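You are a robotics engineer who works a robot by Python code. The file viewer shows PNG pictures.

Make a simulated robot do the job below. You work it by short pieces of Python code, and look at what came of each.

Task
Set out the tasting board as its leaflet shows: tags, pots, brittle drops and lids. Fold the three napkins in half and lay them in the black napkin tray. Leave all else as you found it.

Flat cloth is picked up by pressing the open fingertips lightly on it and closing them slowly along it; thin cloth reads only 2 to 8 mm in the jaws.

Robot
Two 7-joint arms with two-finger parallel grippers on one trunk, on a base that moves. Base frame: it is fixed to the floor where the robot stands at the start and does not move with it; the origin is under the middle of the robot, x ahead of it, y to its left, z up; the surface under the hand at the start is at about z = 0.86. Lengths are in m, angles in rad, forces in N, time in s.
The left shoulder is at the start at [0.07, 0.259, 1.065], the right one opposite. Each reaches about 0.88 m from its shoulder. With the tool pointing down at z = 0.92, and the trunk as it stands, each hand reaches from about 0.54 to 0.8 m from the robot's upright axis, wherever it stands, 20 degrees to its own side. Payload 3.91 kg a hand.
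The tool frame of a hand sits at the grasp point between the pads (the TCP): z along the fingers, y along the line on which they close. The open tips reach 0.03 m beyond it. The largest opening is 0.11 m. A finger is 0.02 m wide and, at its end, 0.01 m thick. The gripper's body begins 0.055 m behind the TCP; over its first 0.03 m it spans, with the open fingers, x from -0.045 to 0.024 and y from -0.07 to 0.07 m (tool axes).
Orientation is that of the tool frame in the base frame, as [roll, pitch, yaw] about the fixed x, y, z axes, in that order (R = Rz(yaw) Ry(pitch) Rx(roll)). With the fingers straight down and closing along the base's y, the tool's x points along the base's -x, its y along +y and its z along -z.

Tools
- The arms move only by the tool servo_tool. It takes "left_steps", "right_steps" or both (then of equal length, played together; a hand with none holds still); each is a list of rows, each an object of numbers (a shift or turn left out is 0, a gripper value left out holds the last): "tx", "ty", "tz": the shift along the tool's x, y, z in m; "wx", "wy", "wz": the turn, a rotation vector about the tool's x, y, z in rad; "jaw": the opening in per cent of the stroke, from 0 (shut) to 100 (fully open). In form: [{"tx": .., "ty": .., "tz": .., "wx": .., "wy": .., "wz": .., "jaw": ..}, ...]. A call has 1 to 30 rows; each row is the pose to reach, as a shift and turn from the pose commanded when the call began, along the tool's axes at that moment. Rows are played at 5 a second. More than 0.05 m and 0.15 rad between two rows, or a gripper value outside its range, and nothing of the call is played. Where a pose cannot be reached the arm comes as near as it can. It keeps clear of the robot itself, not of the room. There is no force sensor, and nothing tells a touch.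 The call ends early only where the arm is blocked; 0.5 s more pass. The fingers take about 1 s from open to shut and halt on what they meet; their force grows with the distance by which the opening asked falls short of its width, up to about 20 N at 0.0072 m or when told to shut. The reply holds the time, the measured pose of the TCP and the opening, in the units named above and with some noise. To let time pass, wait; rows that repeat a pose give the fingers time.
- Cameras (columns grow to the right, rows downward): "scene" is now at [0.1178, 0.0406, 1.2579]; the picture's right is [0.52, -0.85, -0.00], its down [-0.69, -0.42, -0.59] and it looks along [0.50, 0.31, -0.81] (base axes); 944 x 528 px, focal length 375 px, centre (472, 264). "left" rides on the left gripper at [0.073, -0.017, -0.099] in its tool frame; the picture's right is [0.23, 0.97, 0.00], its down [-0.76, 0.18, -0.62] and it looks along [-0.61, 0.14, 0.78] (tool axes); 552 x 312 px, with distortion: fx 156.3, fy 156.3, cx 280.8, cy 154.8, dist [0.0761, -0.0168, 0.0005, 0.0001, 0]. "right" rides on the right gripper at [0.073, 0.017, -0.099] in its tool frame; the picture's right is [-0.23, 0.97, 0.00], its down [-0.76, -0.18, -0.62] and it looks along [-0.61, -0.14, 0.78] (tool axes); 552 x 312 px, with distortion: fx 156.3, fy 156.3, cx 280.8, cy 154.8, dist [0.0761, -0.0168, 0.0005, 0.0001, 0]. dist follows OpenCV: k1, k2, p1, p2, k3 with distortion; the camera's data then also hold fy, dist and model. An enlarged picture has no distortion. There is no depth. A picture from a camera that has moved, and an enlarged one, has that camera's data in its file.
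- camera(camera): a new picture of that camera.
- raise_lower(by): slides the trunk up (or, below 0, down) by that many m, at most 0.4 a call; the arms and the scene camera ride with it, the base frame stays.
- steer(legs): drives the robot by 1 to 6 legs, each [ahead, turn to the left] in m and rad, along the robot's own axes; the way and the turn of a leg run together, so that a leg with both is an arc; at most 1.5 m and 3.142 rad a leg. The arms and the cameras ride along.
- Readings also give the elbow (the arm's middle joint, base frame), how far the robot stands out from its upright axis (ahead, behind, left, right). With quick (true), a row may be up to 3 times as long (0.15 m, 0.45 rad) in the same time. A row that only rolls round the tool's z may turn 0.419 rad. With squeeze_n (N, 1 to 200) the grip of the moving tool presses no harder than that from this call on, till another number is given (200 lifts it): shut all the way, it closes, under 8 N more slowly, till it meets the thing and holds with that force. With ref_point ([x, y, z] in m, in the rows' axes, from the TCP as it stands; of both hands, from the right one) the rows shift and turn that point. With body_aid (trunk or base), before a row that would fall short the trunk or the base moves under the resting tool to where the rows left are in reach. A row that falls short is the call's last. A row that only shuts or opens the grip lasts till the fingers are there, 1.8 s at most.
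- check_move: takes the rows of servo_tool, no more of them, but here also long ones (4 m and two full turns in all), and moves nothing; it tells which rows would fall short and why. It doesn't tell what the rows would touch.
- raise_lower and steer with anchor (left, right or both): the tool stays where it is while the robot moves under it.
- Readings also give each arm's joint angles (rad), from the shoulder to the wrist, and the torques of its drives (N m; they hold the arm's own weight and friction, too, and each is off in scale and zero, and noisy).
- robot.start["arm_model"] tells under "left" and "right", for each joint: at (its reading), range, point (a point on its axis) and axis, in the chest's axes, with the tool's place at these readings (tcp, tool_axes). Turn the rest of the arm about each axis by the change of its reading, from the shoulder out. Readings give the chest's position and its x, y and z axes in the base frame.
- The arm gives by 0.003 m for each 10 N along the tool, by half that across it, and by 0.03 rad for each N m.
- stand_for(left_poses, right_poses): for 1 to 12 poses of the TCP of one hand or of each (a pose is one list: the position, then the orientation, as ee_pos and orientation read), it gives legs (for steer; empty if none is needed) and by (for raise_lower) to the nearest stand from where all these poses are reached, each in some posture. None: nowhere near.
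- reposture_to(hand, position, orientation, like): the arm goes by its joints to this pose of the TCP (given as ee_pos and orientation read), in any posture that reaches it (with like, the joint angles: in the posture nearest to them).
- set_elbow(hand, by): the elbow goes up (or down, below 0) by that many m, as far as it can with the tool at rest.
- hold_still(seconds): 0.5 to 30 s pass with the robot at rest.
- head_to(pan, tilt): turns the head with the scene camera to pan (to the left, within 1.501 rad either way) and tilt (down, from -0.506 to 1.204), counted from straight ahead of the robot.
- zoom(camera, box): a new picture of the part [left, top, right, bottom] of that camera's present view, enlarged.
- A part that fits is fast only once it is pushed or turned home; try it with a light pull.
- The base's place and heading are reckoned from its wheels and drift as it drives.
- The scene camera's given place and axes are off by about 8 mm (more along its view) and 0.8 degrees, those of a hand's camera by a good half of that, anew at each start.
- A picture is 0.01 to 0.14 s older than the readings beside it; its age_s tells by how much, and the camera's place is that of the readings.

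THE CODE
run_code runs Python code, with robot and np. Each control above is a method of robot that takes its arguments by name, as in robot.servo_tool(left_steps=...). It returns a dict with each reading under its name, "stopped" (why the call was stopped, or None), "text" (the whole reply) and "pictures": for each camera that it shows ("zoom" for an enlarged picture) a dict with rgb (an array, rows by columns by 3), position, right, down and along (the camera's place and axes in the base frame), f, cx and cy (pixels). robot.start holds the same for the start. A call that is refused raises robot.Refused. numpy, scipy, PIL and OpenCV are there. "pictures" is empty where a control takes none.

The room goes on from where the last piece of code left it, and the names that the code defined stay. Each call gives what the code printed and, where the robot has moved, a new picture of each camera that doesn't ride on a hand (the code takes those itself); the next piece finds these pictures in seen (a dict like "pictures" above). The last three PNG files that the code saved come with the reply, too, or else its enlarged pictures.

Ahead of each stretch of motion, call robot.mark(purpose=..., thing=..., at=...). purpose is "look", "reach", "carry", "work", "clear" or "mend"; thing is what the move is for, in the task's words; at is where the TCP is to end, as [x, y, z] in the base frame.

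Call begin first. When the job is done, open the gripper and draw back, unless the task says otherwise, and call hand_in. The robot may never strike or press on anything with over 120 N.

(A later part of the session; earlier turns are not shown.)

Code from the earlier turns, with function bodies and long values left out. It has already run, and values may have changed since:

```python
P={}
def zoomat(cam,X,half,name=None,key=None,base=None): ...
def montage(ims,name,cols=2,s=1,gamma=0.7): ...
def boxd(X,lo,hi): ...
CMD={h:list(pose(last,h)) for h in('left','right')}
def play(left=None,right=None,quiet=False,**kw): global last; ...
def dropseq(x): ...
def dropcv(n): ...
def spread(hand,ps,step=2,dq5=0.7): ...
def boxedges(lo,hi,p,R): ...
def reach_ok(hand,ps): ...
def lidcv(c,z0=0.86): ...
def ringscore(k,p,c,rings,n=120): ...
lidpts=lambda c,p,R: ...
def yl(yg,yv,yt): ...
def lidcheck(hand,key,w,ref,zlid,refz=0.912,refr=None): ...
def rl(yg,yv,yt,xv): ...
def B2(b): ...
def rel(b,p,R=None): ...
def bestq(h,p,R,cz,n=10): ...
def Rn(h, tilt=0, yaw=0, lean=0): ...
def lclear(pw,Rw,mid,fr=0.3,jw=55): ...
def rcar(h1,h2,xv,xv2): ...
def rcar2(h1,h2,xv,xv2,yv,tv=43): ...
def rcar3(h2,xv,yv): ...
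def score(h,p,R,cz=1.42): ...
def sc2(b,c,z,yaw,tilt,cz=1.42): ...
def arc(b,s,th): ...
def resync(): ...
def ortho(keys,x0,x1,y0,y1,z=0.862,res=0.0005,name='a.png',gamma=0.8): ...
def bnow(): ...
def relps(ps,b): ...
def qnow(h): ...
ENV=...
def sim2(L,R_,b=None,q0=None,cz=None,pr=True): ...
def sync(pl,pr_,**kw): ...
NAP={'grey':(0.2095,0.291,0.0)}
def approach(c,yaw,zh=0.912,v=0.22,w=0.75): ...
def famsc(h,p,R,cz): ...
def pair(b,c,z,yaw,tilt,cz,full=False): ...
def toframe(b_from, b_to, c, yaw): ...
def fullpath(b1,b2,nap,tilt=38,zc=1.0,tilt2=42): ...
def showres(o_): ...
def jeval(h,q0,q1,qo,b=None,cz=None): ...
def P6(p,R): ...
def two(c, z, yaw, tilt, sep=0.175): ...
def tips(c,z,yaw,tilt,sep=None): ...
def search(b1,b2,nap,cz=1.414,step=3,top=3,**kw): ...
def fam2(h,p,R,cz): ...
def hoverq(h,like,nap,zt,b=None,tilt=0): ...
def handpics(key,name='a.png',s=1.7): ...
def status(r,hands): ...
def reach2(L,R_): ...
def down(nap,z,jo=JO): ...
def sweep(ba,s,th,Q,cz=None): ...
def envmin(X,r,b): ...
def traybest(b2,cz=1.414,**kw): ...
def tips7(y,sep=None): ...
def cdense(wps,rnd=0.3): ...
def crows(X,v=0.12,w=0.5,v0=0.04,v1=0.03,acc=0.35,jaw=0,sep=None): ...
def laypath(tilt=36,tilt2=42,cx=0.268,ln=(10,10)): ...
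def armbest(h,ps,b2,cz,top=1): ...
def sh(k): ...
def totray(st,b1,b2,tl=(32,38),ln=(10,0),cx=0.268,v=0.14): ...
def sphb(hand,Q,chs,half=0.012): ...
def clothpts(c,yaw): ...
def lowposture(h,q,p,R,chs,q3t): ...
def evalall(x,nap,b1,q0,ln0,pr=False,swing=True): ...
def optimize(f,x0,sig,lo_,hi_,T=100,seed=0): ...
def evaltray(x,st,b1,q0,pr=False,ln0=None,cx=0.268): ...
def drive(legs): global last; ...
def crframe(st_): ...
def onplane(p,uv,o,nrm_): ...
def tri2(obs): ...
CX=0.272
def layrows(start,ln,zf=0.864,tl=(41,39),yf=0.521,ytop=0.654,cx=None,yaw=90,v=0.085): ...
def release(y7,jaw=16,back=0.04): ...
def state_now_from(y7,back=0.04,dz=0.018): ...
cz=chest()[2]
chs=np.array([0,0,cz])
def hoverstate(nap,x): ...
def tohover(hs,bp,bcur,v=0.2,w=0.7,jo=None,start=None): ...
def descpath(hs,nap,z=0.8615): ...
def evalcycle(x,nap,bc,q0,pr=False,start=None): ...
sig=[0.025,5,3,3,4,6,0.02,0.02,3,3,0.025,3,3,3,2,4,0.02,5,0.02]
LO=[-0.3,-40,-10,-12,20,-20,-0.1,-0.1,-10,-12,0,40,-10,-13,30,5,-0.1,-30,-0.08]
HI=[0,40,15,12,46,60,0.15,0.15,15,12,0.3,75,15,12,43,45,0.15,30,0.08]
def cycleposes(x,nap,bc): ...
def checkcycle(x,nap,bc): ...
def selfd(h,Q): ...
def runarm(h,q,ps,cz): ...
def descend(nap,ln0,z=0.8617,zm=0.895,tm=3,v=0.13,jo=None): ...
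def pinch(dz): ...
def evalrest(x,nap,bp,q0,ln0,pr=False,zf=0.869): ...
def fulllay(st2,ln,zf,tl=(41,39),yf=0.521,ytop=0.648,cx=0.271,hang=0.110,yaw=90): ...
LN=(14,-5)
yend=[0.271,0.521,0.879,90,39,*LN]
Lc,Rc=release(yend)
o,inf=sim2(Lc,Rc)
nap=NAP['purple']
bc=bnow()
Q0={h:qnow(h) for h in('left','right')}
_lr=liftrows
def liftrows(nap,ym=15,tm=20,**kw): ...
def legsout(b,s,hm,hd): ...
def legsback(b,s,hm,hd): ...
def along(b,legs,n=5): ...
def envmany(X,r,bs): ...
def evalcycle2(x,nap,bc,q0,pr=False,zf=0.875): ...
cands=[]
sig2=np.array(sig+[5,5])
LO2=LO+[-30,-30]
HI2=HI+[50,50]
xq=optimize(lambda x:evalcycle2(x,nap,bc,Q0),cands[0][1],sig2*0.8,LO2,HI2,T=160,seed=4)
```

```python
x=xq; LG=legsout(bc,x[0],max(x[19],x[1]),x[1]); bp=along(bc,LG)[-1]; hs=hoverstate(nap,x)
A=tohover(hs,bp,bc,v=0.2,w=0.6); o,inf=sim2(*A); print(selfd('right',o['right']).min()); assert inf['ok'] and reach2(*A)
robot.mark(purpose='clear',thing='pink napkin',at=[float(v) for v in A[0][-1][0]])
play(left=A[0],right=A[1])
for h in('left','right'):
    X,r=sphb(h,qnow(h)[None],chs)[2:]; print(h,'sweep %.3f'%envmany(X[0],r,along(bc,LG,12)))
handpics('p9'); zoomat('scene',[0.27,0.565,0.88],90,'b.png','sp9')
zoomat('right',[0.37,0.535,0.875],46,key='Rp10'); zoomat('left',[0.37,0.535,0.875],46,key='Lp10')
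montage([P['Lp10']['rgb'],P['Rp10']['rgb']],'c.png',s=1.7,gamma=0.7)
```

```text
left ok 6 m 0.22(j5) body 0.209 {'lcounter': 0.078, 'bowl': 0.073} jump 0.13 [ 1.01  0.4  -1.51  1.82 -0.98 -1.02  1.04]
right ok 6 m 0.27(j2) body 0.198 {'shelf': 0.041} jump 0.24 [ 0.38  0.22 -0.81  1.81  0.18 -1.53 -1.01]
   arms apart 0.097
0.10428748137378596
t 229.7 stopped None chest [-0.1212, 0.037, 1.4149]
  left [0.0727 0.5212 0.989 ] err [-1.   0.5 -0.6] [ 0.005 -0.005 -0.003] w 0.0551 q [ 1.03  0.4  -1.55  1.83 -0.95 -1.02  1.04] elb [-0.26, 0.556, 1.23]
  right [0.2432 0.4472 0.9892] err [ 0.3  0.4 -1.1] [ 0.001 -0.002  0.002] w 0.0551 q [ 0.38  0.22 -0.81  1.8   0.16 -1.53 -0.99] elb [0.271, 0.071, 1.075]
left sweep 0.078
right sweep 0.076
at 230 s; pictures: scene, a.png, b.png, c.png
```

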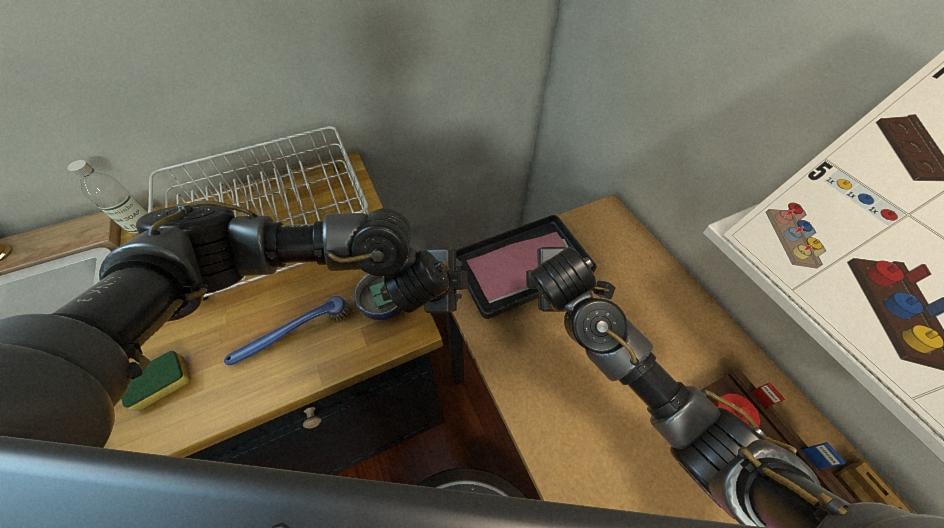

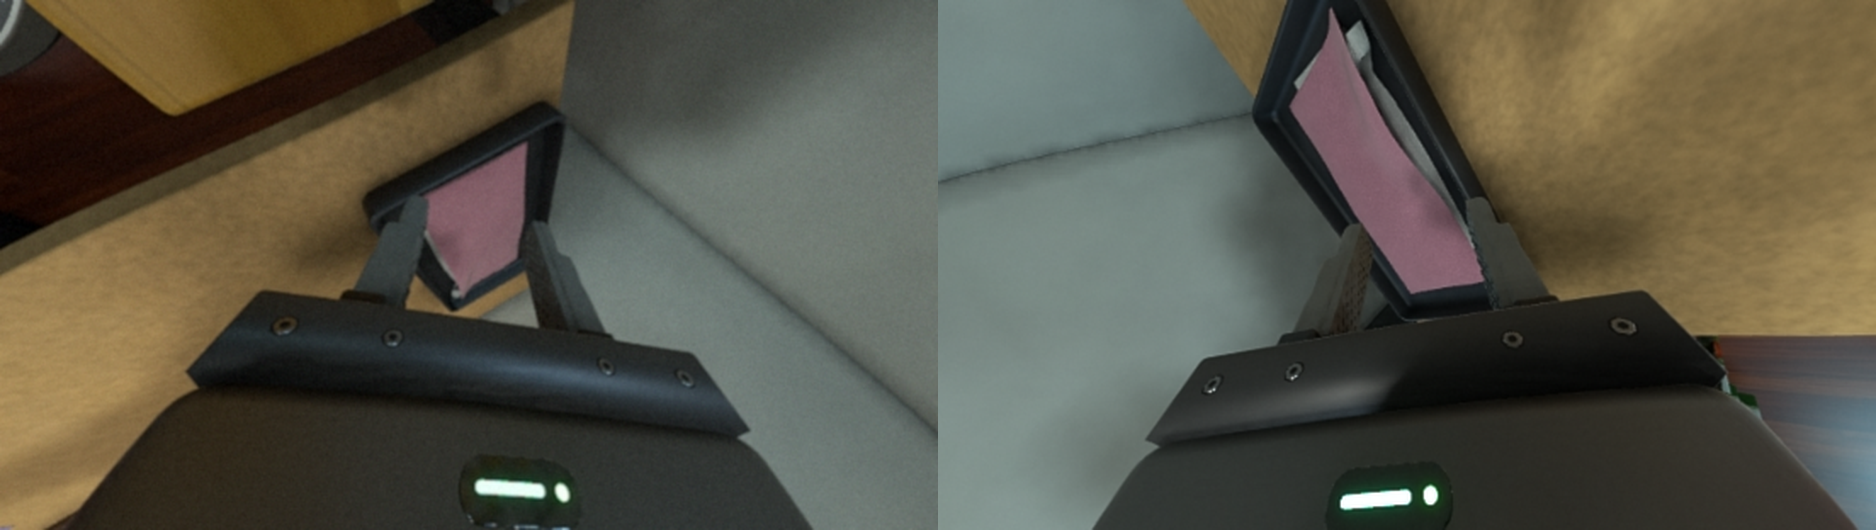

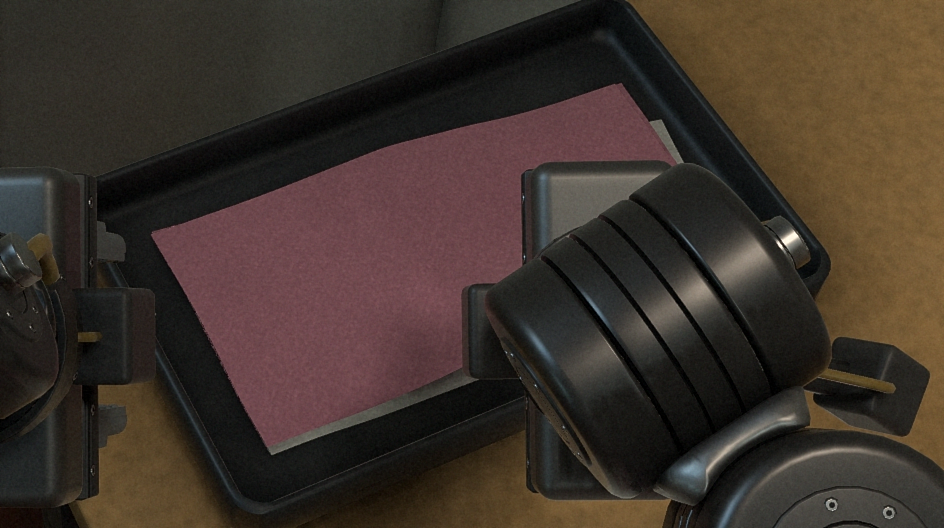

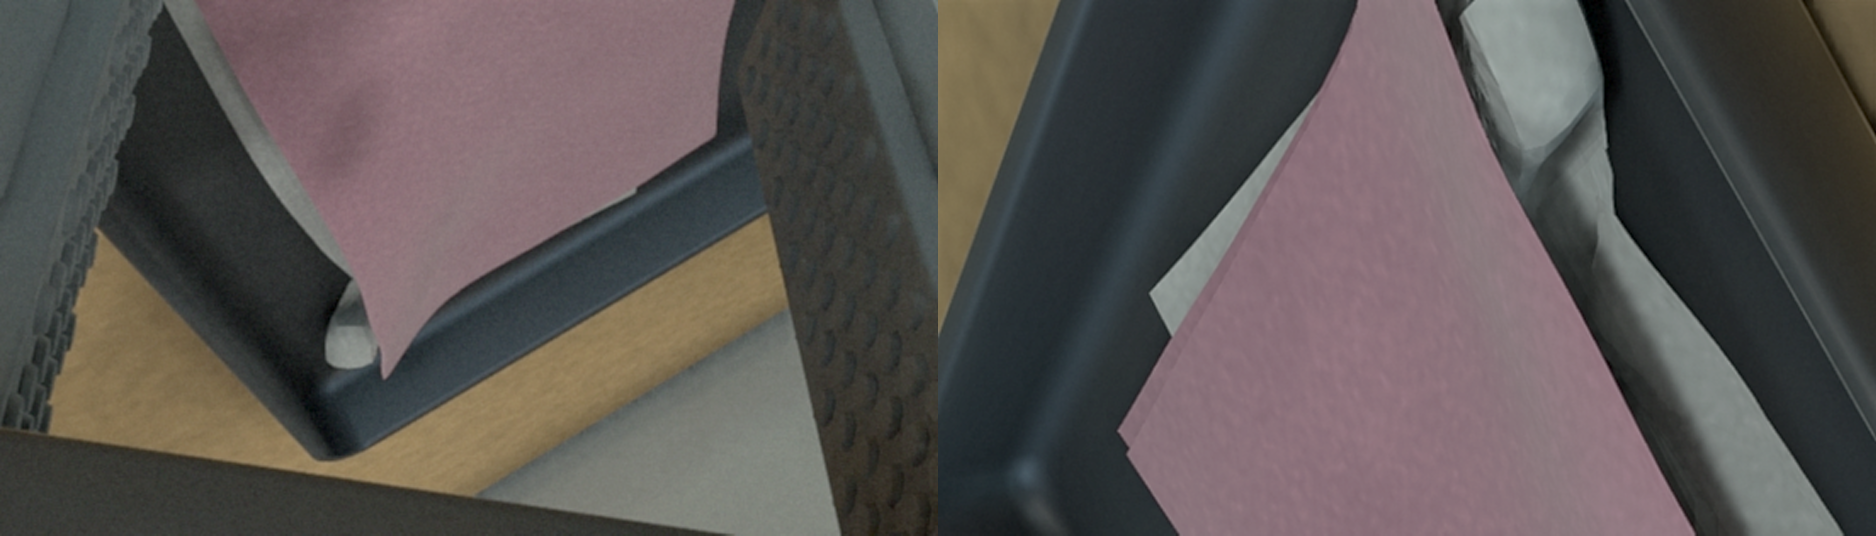

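```python
print('pink crease corner',tri2([('Lp10',(385/1.7,378/1.7)),('Rp9',((1331-938)/1.7,8/1.7)),('Rp8',((1531-938)/1.7,140/1.7))]))
print('pink far corner',tri2([('Lp10',(716/1.7,136/1.7)),('Rp10',((1119-938)/1.7,432/1.7)),('sp9',(622,83))]))
print('grey far corner',tri2([('Lp10',(636/1.7,191/1.7)),('Rp10',((1150-938)/1.7,293/1.7)),('sp9',(661,119))]))
print('grey loop',tri2([('Lp10',(350/1.7,362/1.7)),('Rp8',((1590-938)/1.7,257/1.7))]))
print('pink left corners',tri2([('sp9',(151,233)),('Lp9',(526/1.7,142/1.7))]),tri2([('sp9',(268,447)),('Lp8',(322/1.7,182/1.7))]))
```

```text
pink crease corner [0.3949 0.5002 0.8812]
pink far corner [0.4003 0.6222 0.8655]
grey far corner [0.4055 0.5939 0.8662]
grey loop [0.3774 0.4945 0.8792]
pink left corners [0.1495 0.631  0.8697] [0.1502 0.5075 0.8694]
at 230 s; pictures: none, as the robot has not moved
```

```python
robot.mark(purpose='reach',thing='purple napkin',at=[0.2,-0.12,0.99])
print(LG); ba,bb=drive(LG)
handpics('v1'); zoomat('scene',[0.213,-0.262,0.86],140,'b.png','sv1')
ortho(['sv1','Lv1','Rv1'],0.05,0.37,-0.42,-0.11,name='c.png')
```

```text
[(np.float64(-0.28505489866667544), np.float64(-0.9215295943449093)), (0.0, np.float64(-0.24192268017063806))]
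t 233.8 stopped None chest [-0.3515, -0.1133, 1.4148]
  left [ 0.1701 -0.1151  0.9885] err [ 0.1  1.5 -1. ] [-0.003 -0.006 -0.002] w 0.0551 q [ 1.03  0.4  -1.55  1.83 -0.95 -1.02  1.04] elb [0.079, 0.208, 1.23]
  right [ 0.1639 -0.3006  0.9894] err [ 0.4  0.5 -0.8] [-0.003  0.    -0.004] w 0.0551 q [ 0.38  0.23 -0.82  1.8   0.16 -1.53 -0.98] elb [-0.174, -0.466, 1.076]
[-0.3507, -0.1158, -0.148] [-0.3515 -0.1133 -0.1492] []
at 234 s; pictures: scene, a.png, b.png, c.png
```

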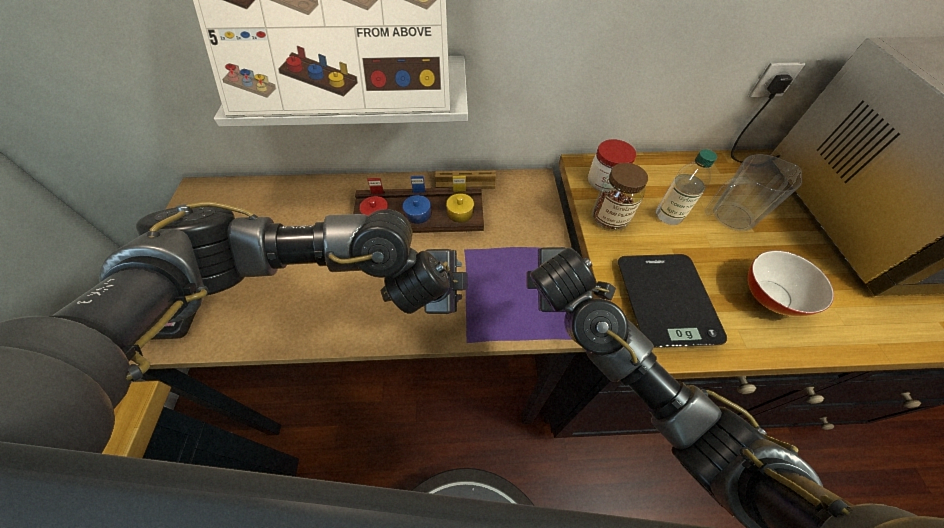

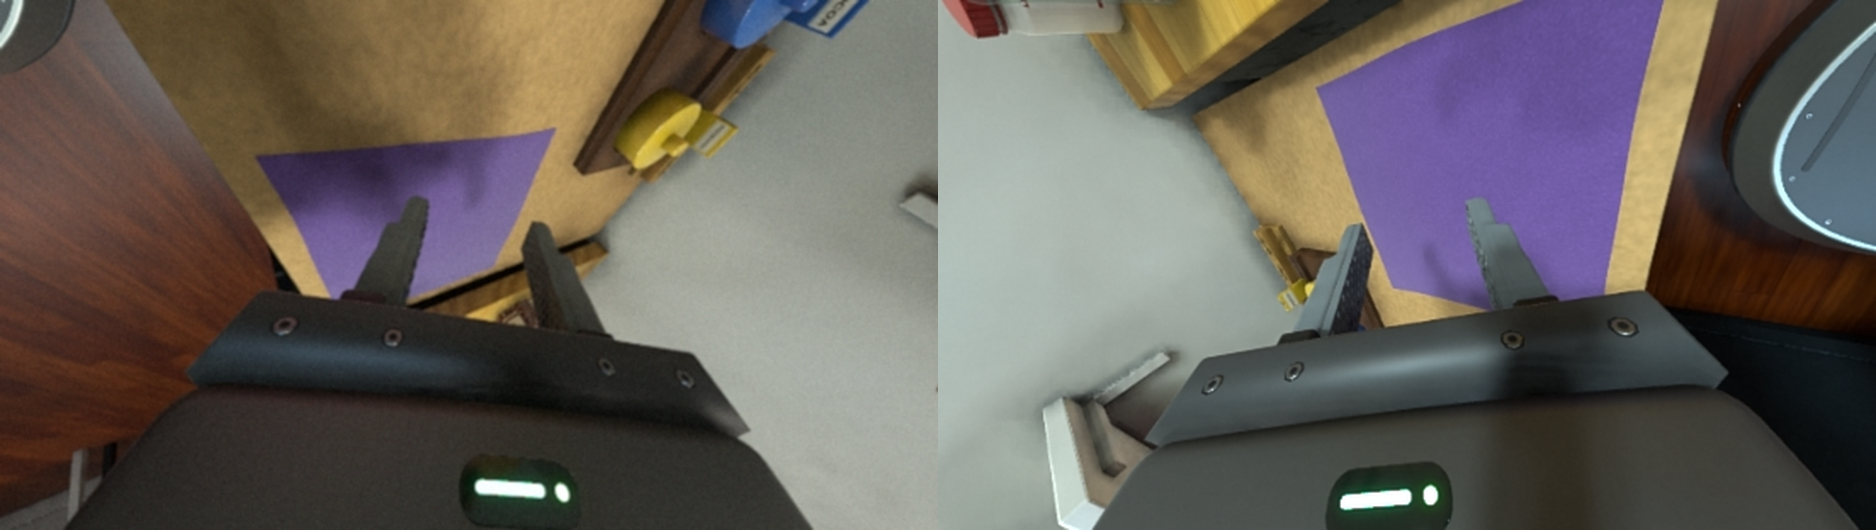

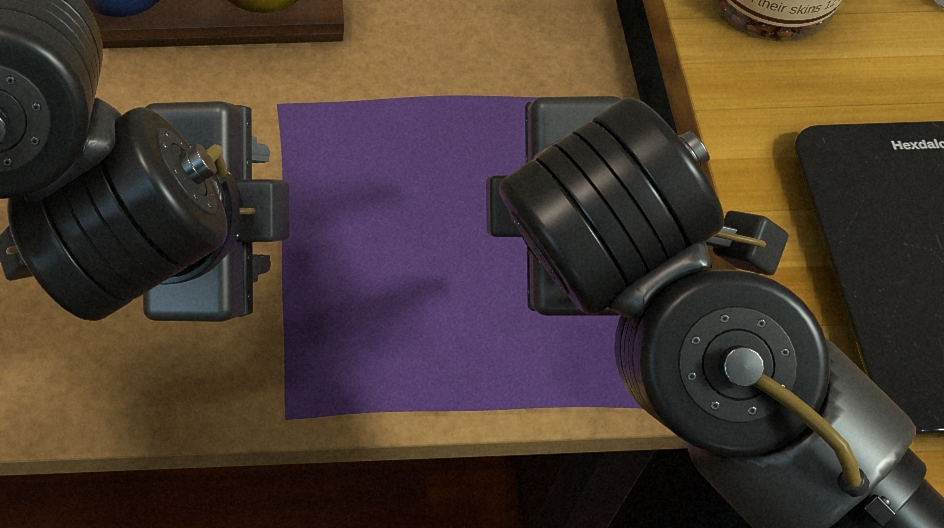

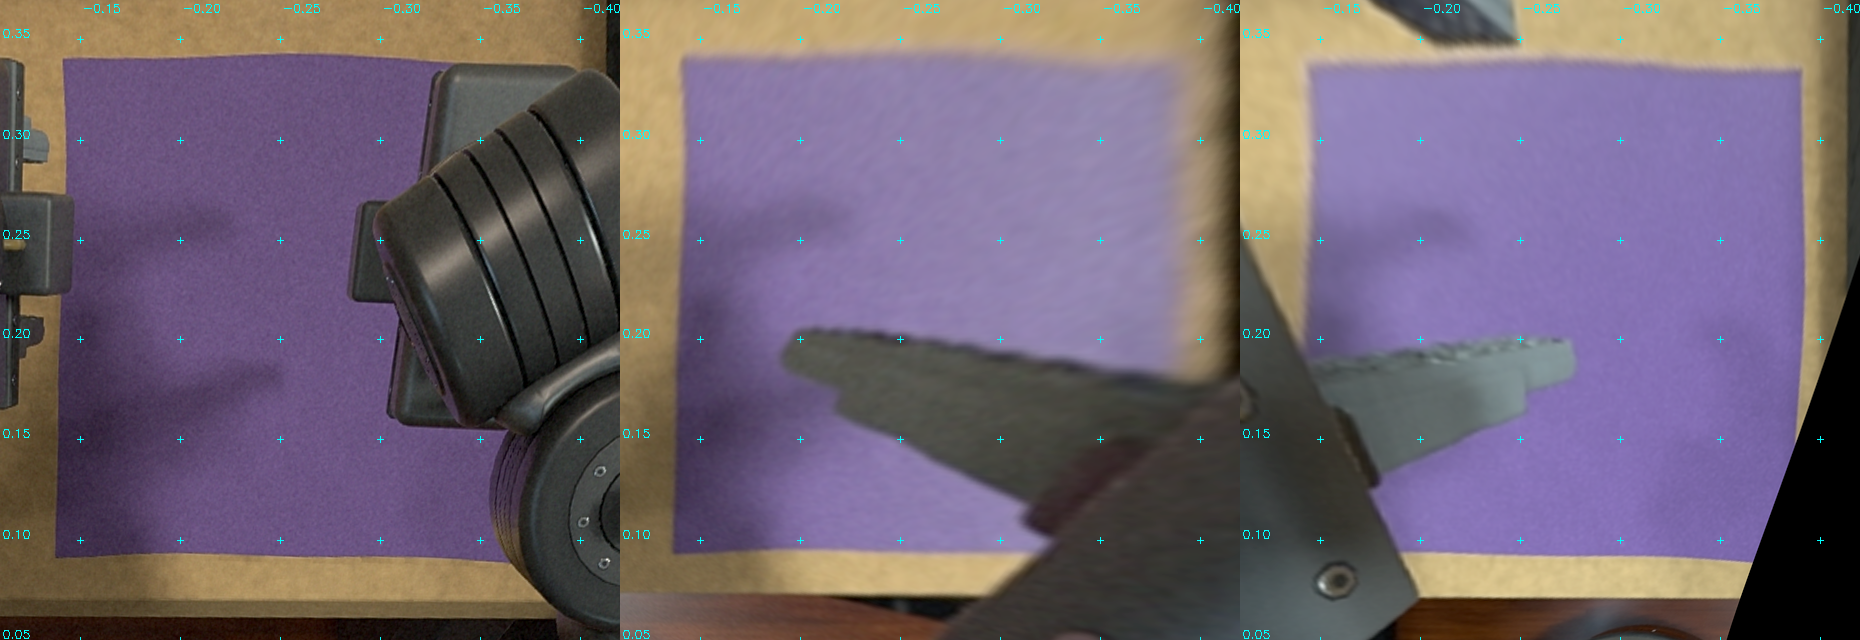

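```python
NAP['purple']=nap=(0.215,-0.266,-1.4); ln0=(14,-5)
Ld,Rd=descend(nap,ln0,z=0.8615); o,inf=sim2(Ld,Rd); print(selfd('right',o['right']).min())
assert inf['ok'] and reach2(Ld,Rd) and min(inf['left']['env'],inf['right']['env'])>0.03
robot.mark(purpose='reach',thing='purple napkin',at=[float(v) for v in Ld[-1][0]])
play(left=Ld,right=Rd)
handpics('v2')
ortho(['Lv2','Rv2'],0.05,0.37,-0.42,-0.11,name='c.png')
```

```text
left ok 8 m 0.30(j2) body 0.240 {} jump 0.19 [ 1.05  0.03 -1.49  0.79 -1.05 -0.22  0.73]
right ok 8 m 0.19(j2) body 0.196 {'jars': 0.062, 'scale': 0.067} jump 0.14 [ 0.56 -0.08 -0.29  1.02 -0.01 -1.59 -1.4 ]
   arms apart 0.098
0.10358363266552091
t 235.8 stopped None chest [-0.3525, -0.1127, 1.4149]
  left [ 0.218  -0.1675  0.8925] err [0.6 1.3 1.5] [-0.006 -0.003 -0.004] w 0.0551 q [ 1.05  0.04 -1.47  0.79 -1.05 -0.23  0.72] elb [0.08, 0.07, 1.229]
  right [ 0.2125 -0.3529  0.8918] err [-0.4  0.5  0.9] [-0.002 -0.004 -0.006] w 0.0548 q [ 0.56 -0.08 -0.29  1.02 -0.03 -1.59 -1.38] elb [-0.094, -0.377, 1.111]
at 236 s; pictures: scene, a.png, c.png
```

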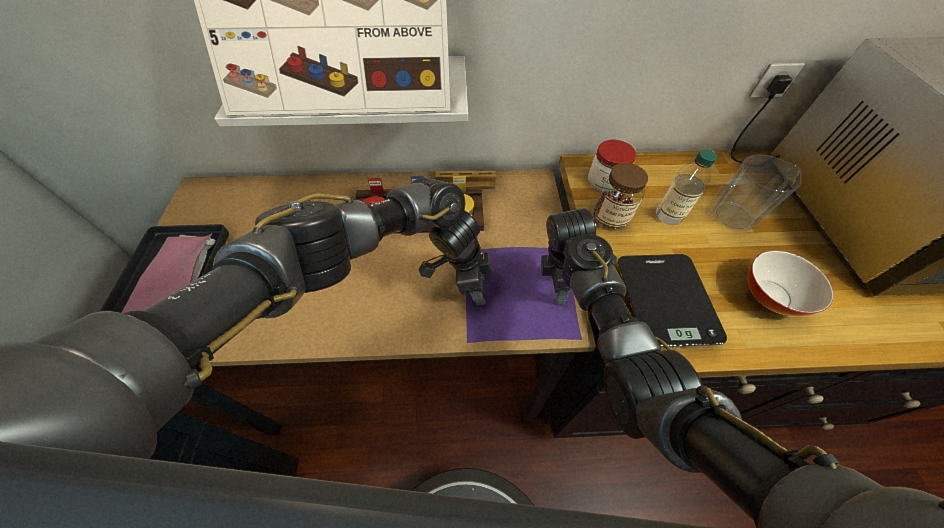

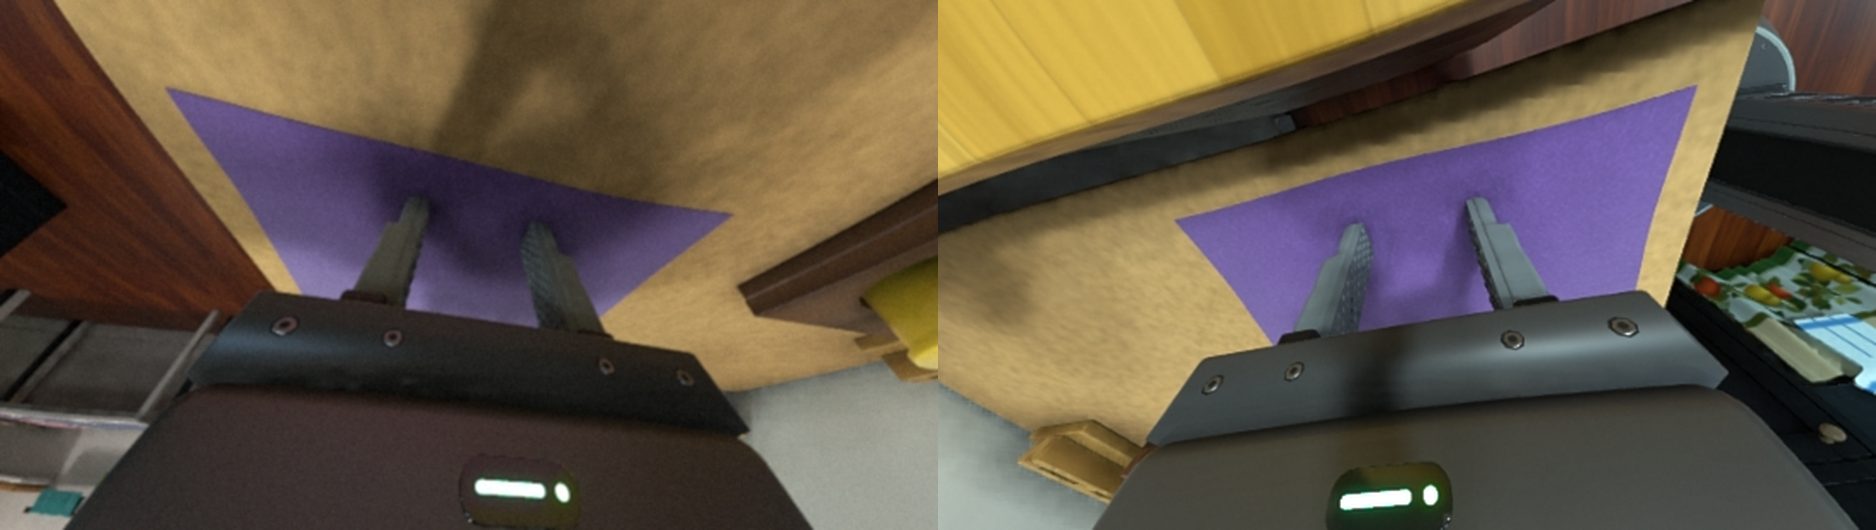

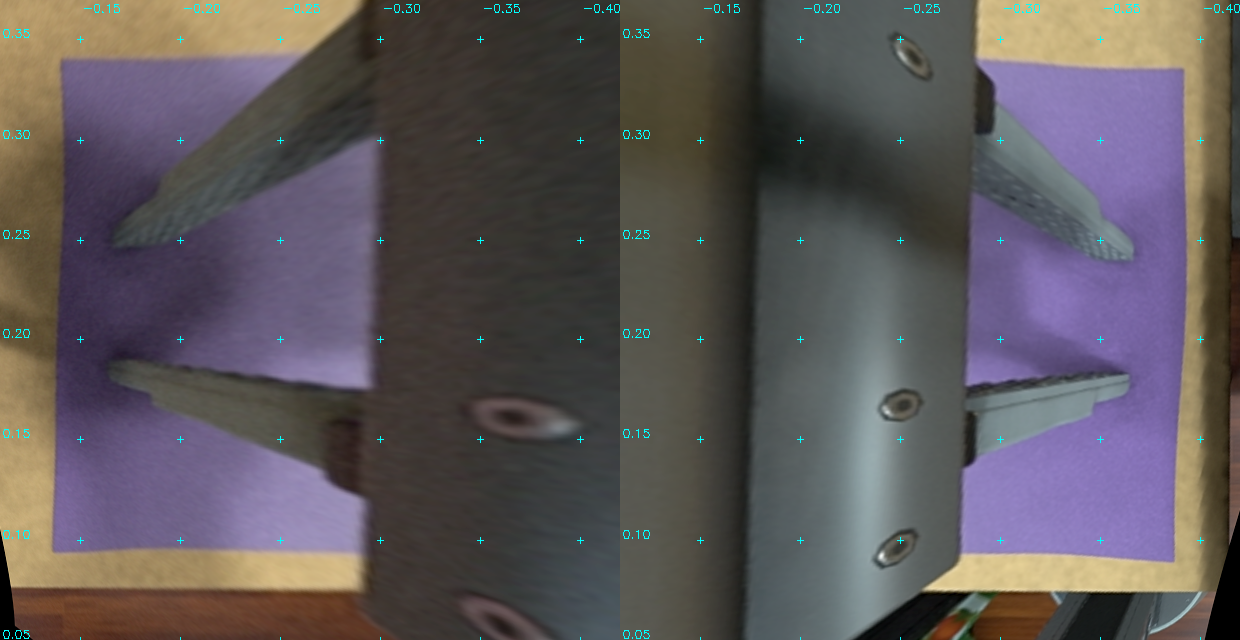

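```python
robot.mark(purpose='work',thing='purple napkin',at=[float(v) for v in CMD['left'][0]])
pinch({'left':0.0002,'right':-0.0004})
handpics('v3'); zoomat('scene',[0.215,-0.266,0.86],110,None,'sv3')
ortho(['sv3','Lv3','Rv3'],0.07,0.35,-0.42,-0.12,name='b.png')
ims=[]
for h in('left','right'):
    zoomat(h,CMD[h][0]+CMD[h][1][:,2]*0.025+CMD[h][1][:,0]*0.012,55,key=h[0].upper()+'v3z'); ims.append(P[h[0].upper()+'v3z']['rgb'])
montage(ims,'c.png',s=1.7,gamma=0.7)
```

```text
t 245.7 stopped None chest [-0.3523, -0.1124, 1.4148]
  left [ 0.2176 -0.1671  0.8925] err [0.2 1.7 0.5] [-0.004 -0.006 -0.004] w 0.0019 q [ 1.05  0.04 -1.47  0.8  -1.05 -0.24  0.72] elb [0.08, 0.071, 1.228]
  right [ 0.2126 -0.3523  0.8919] err [-0.3  1.1  0.6] [-0.006 -0.003 -0.003] w 0.0052 q [ 0.56 -0.08 -0.29  1.02 -0.03 -1.59 -1.38] elb [-0.094, -0.377, 1.111]
at 246 s; pictures: scene, a.png, b.png, c.png
```

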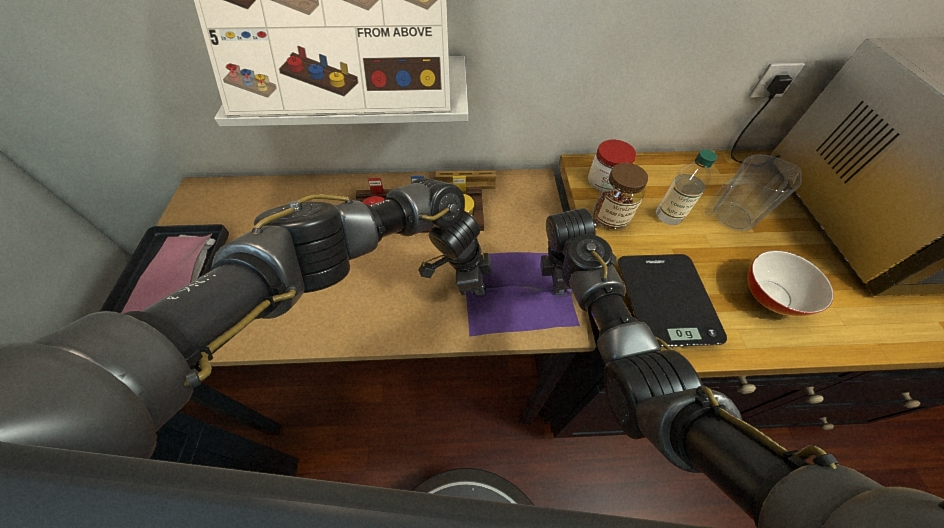

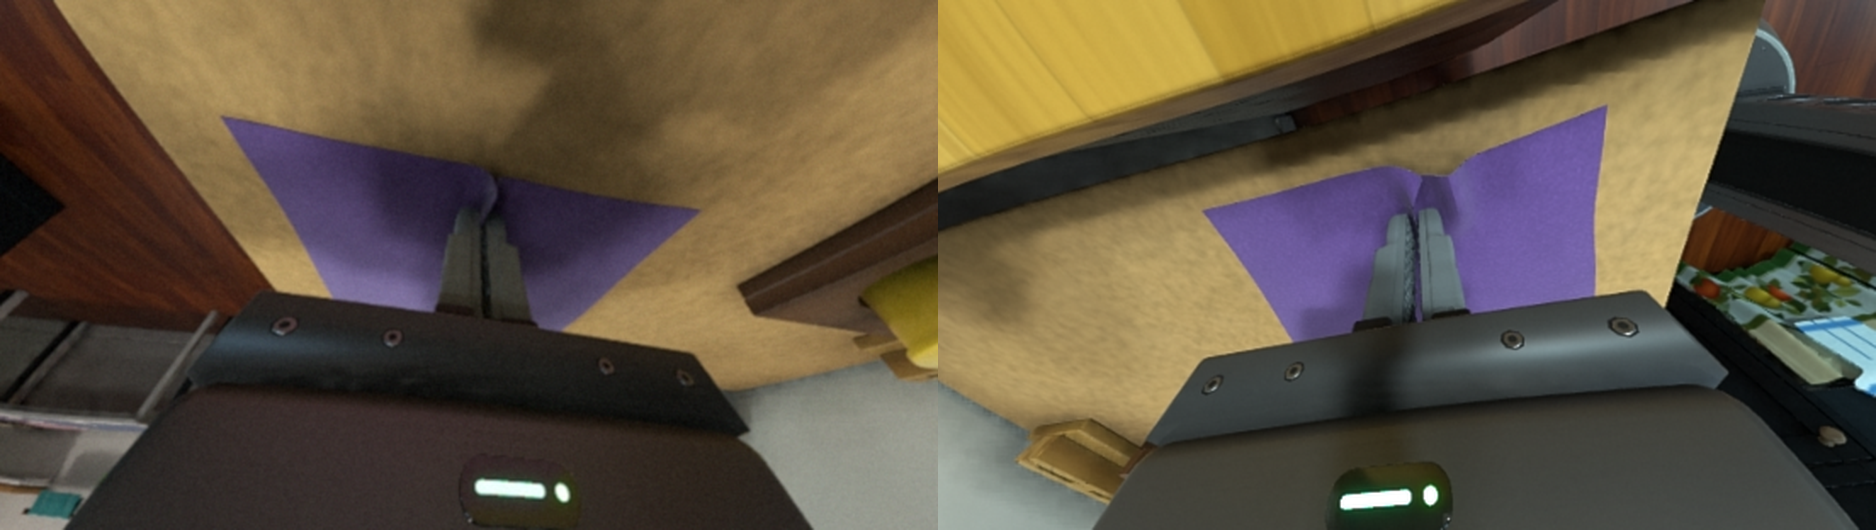

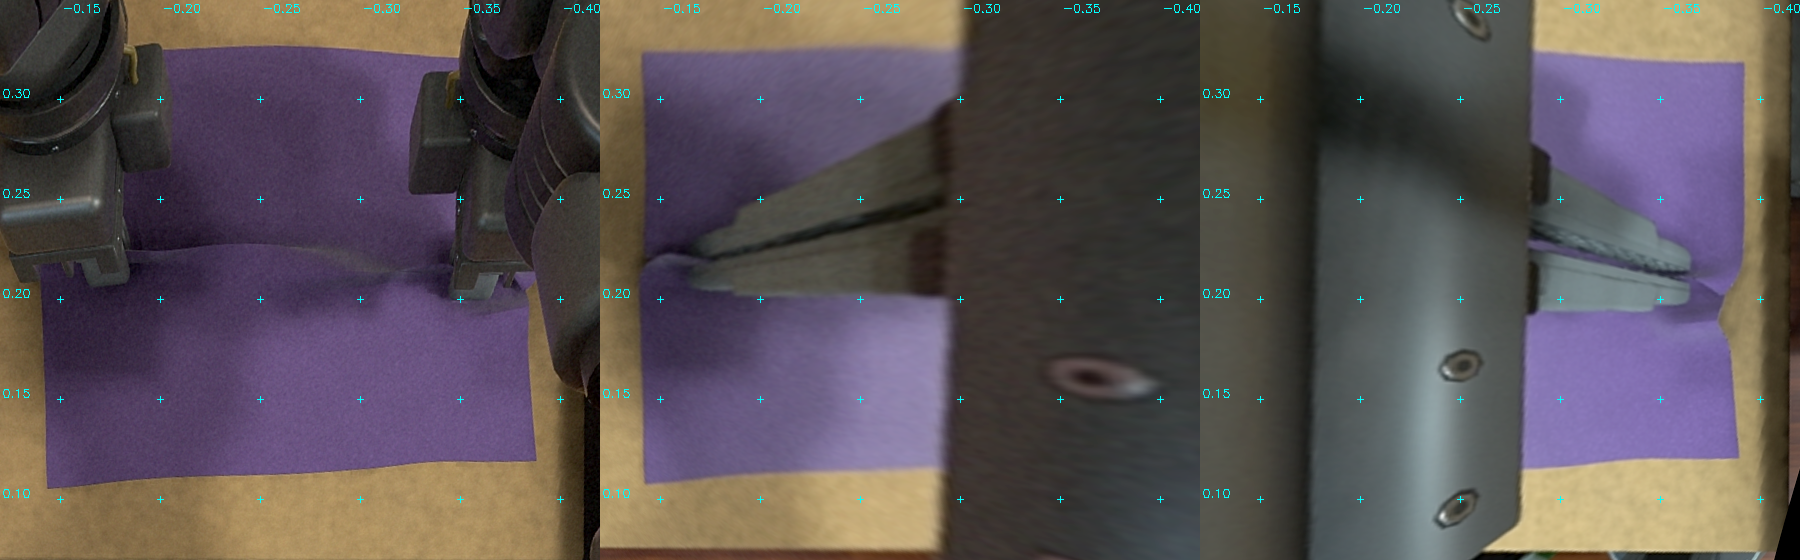

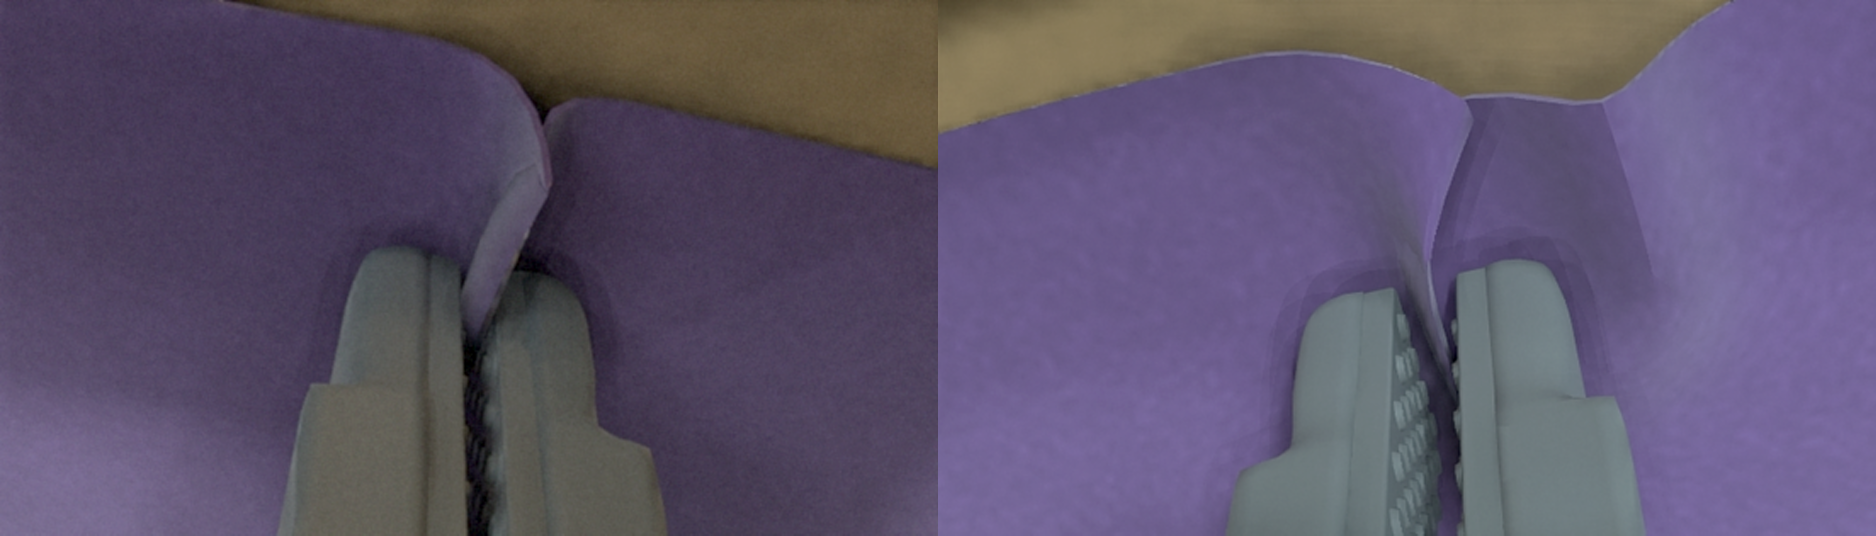

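```python
def evalrest2(x,nap,bp,q0,ln0,pr=False,zf=0.875):
    tl,dy,dx,dyy,s2,hd2,tl2,hm=x; S={}
    U,st=liftrows(nap,zc=1.015,tilt=tl,dyaw=dy,dxy=(dx,dyy),ln0=ln0,ln=ln0,v=0.3)
    B2_=along(bp,legsback(bp,s2,hm,hd2)); b2=B2_[-1]; c2,y2=toframe(bp,b2,st[0],st[1])
    Ty=crows(cdense([(c2,y2,st[2],st[3]),([CX,0.645,1.012],90,tl2,ln0),([CX,0.65,0.985],90,tl2,ln0),([CX,0.521,zf+0.011],90,39,ln0)]),v=0.3,w=0.9,v0=0.2,v1=0.1)
    K={}
    for i,h in enumerate(('left','right')):
        q=q0[h]
        for j,(ps,b) in ((1,(U[i],bp)),(2,(Ty[i],b2))):
            k=runarm(h,q,relps(ps,b),cz)
            if k is None: return -1+0.1*(j+3*i)
            q=k['Q'][-1]; K[h,j]=k; S[h[0]+'m%d'%j]=k['m']; S[h[0]+'e%d'%j]=4*envmin(k['X'],k['r'],b); S[h[0]+'j%d'%j]=0.7-k['jump']
        S[h[0]+'sw2']=3.5*envmany(K[h,1]['X'][-1],K[h,1]['r'],B2_)
    cp=np.array([rel(bp,p) for p in clothpts(st[0],st[1])]); S['cloth']=5*envmany(cp,np.zeros(len(cp)),[bp]+B2_)
    S['base']=4*min(0.46-0.28-b2[1]-0.04,-0.04-b2[0])
    v=np.array(list(S.values())); sc=-np.log(np.exp(-v*40).sum())/40
    if pr:
        print('%.3f'%sc,{k_:round(float(v_),2) for k_,v_ in S.items() if v_<0.25},'tray',np.round(b2,3))
        for h in('left','right'): print('  ',h,[np.round(K[h,j]['Q'][-1],2).tolist() for j in(1,2)])
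    return sc
bp=bnow(); Q0={h:qnow(h) for h in('left','right')}
x0=[xq[4],xq[5],xq[6],xq[7],xq[10],xq[11],xq[14],xq[20]]; evalrest2(x0,nap,bp,Q0,ln0,True)
xv=optimize(lambda x:evalrest2(x,nap,bp,Q0,ln0),x0,[3,4,0.015,0.015,0.015,2,1.5,4],[20,-20,-0.1,-0.1,0,40,34,-8],[46,60,0.15,0.15,0.36,75,43,50],T=40,seed=5)
print(np.round(xv,3).tolist()); evalrest2(xv,nap,bp,Q0,ln0,True)
(L1,R1),st=liftrows(nap,zc=1.015,tilt=xv[0],dyaw=xv[1],dxy=xv[2:4],ln0=ln0,ln=ln0)
o,inf=sim2(L1,R1); print([round(p[2],3) for p,_,_ in L1],reach2(L1,R1))
```

```text
0.138 {'lm2': 0.18, 'le2': 0.24, 'lsw2': 0.24, 'rm1': 0.2, 're1': 0.25, 'rm2': 0.2, 're2': 0.16, 'rsw2': 0.21, 'base': 0.23} tray [-0.123  0.082  1.039]
   left [[1.14, 0.4, -1.46, 1.7, -0.98, -0.85, 0.9], [0.9, -0.09, -1.67, 1.22, -0.89, -1.3, 1.35]]
   right [[0.5, 0.15, -0.71, 1.72, 0.06, -1.59, -0.96], [0.25, 0.02, 0.05, 1.43, -0.53, -0.97, -1.58]]
evals 828 score 0.144
[30.817, -4.655, 0.006, 0.054, 0.312, 59.747, 43.0, 17.919]
0.144 {'lm2': 0.19, 'le2': 0.24, 'rm1': 0.2, 're1': 0.25, 'rm2': 0.18, 're2': 0.17, 'rsw2': 0.22, 'base': 0.24} tray [-0.115  0.079  1.043]
   left [[1.13, 0.42, -1.43, 1.77, -1.09, -0.82, 1.0], [0.92, -0.08, -1.68, 1.24, -0.93, -1.29, 1.41]]
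   right [[0.47, 0.13, -0.7, 1.77, 0.04, -1.68, -0.94], [0.24, 0.0, 0.05, 1.44, -0.5, -0.99, -1.61]]
left ok 12 m 0.27(j5) body 0.253 {} jump 0.14 [ 1.13  0.42 -1.43  1.76 -1.09 -0.82  0.99]
right ok 12 m 0.20(j2) body 0.194 {'jars': 0.062, 'scale': 0.07} jump 0.13 [ 0.47  0.13 -0.7   1.77  0.04 -1.68 -0.94]
   arms apart 0.098
[np.float64(0.897), np.float64(0.908), np.float64(0.923), np.float64(0.944), np.float64(0.968), np.float64(0.991), np.float64(1.01), np.float64(1.025), np.float64(1.033), np.float64(1.036), np.float64(1.038), np.float64(1.04)] True
at 246 s; pictures: scene
```

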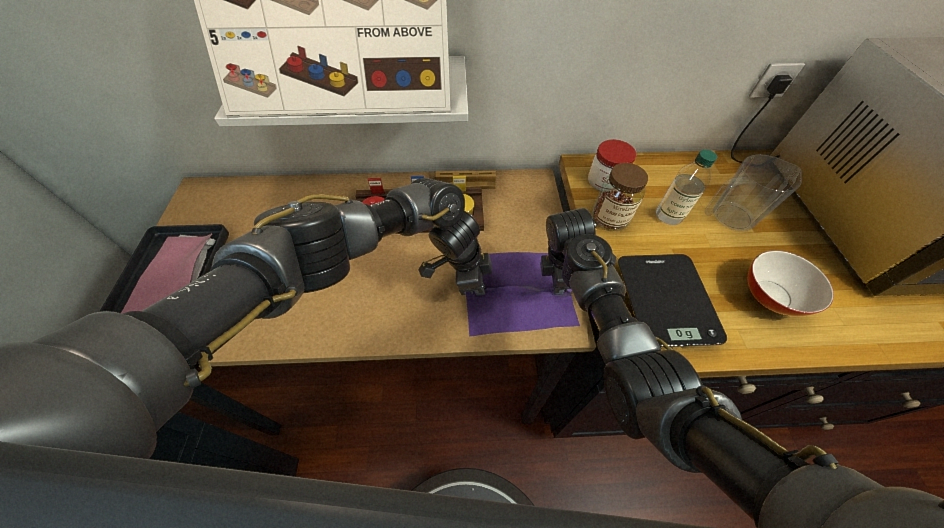

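```python
robot.mark(purpose='work',thing='purple napkin (fold by lifting its midline)',at=[float(v) for v in L1[-1][0]])
play(left=L1[:2],right=R1[:2])
handpics('v4'); zoomat('scene',[0.215,-0.29,0.87],80,'b.png','sv4')
ims=[]
for h in('left','right'):
    zoomat(h,CMD[h][0]+CMD[h][1][:,2]*0.03+CMD[h][1][:,0]*0.012,65,key=h[0].upper()+'v4z'); ims.append(P[h[0].upper()+'v4z']['rgb'])
montage(ims,'c.png',s=1.7,gamma=0.7)
```

```text
t 246.8 stopped None chest [-0.3513, -0.1129, 1.4148]
  left [ 0.2163 -0.1669  0.9081] err [0.7 1.8 0. ] [-0.004 -0.009 -0.005] w 0.0019 q [ 1.05  0.09 -1.44  0.92 -1.08 -0.3   0.79] elb [0.085, 0.086, 1.231]
  right [ 0.2137 -0.3531  0.9081] err [ 0.2  0.3 -0.7] [-0.005  0.004 -0.005] w 0.0019 q [ 0.55 -0.07 -0.29  1.09 -0.04 -1.64 -1.38] elb [-0.097, -0.378, 1.109]
at 247 s; pictures: scene, a.png, b.png, c.png
```

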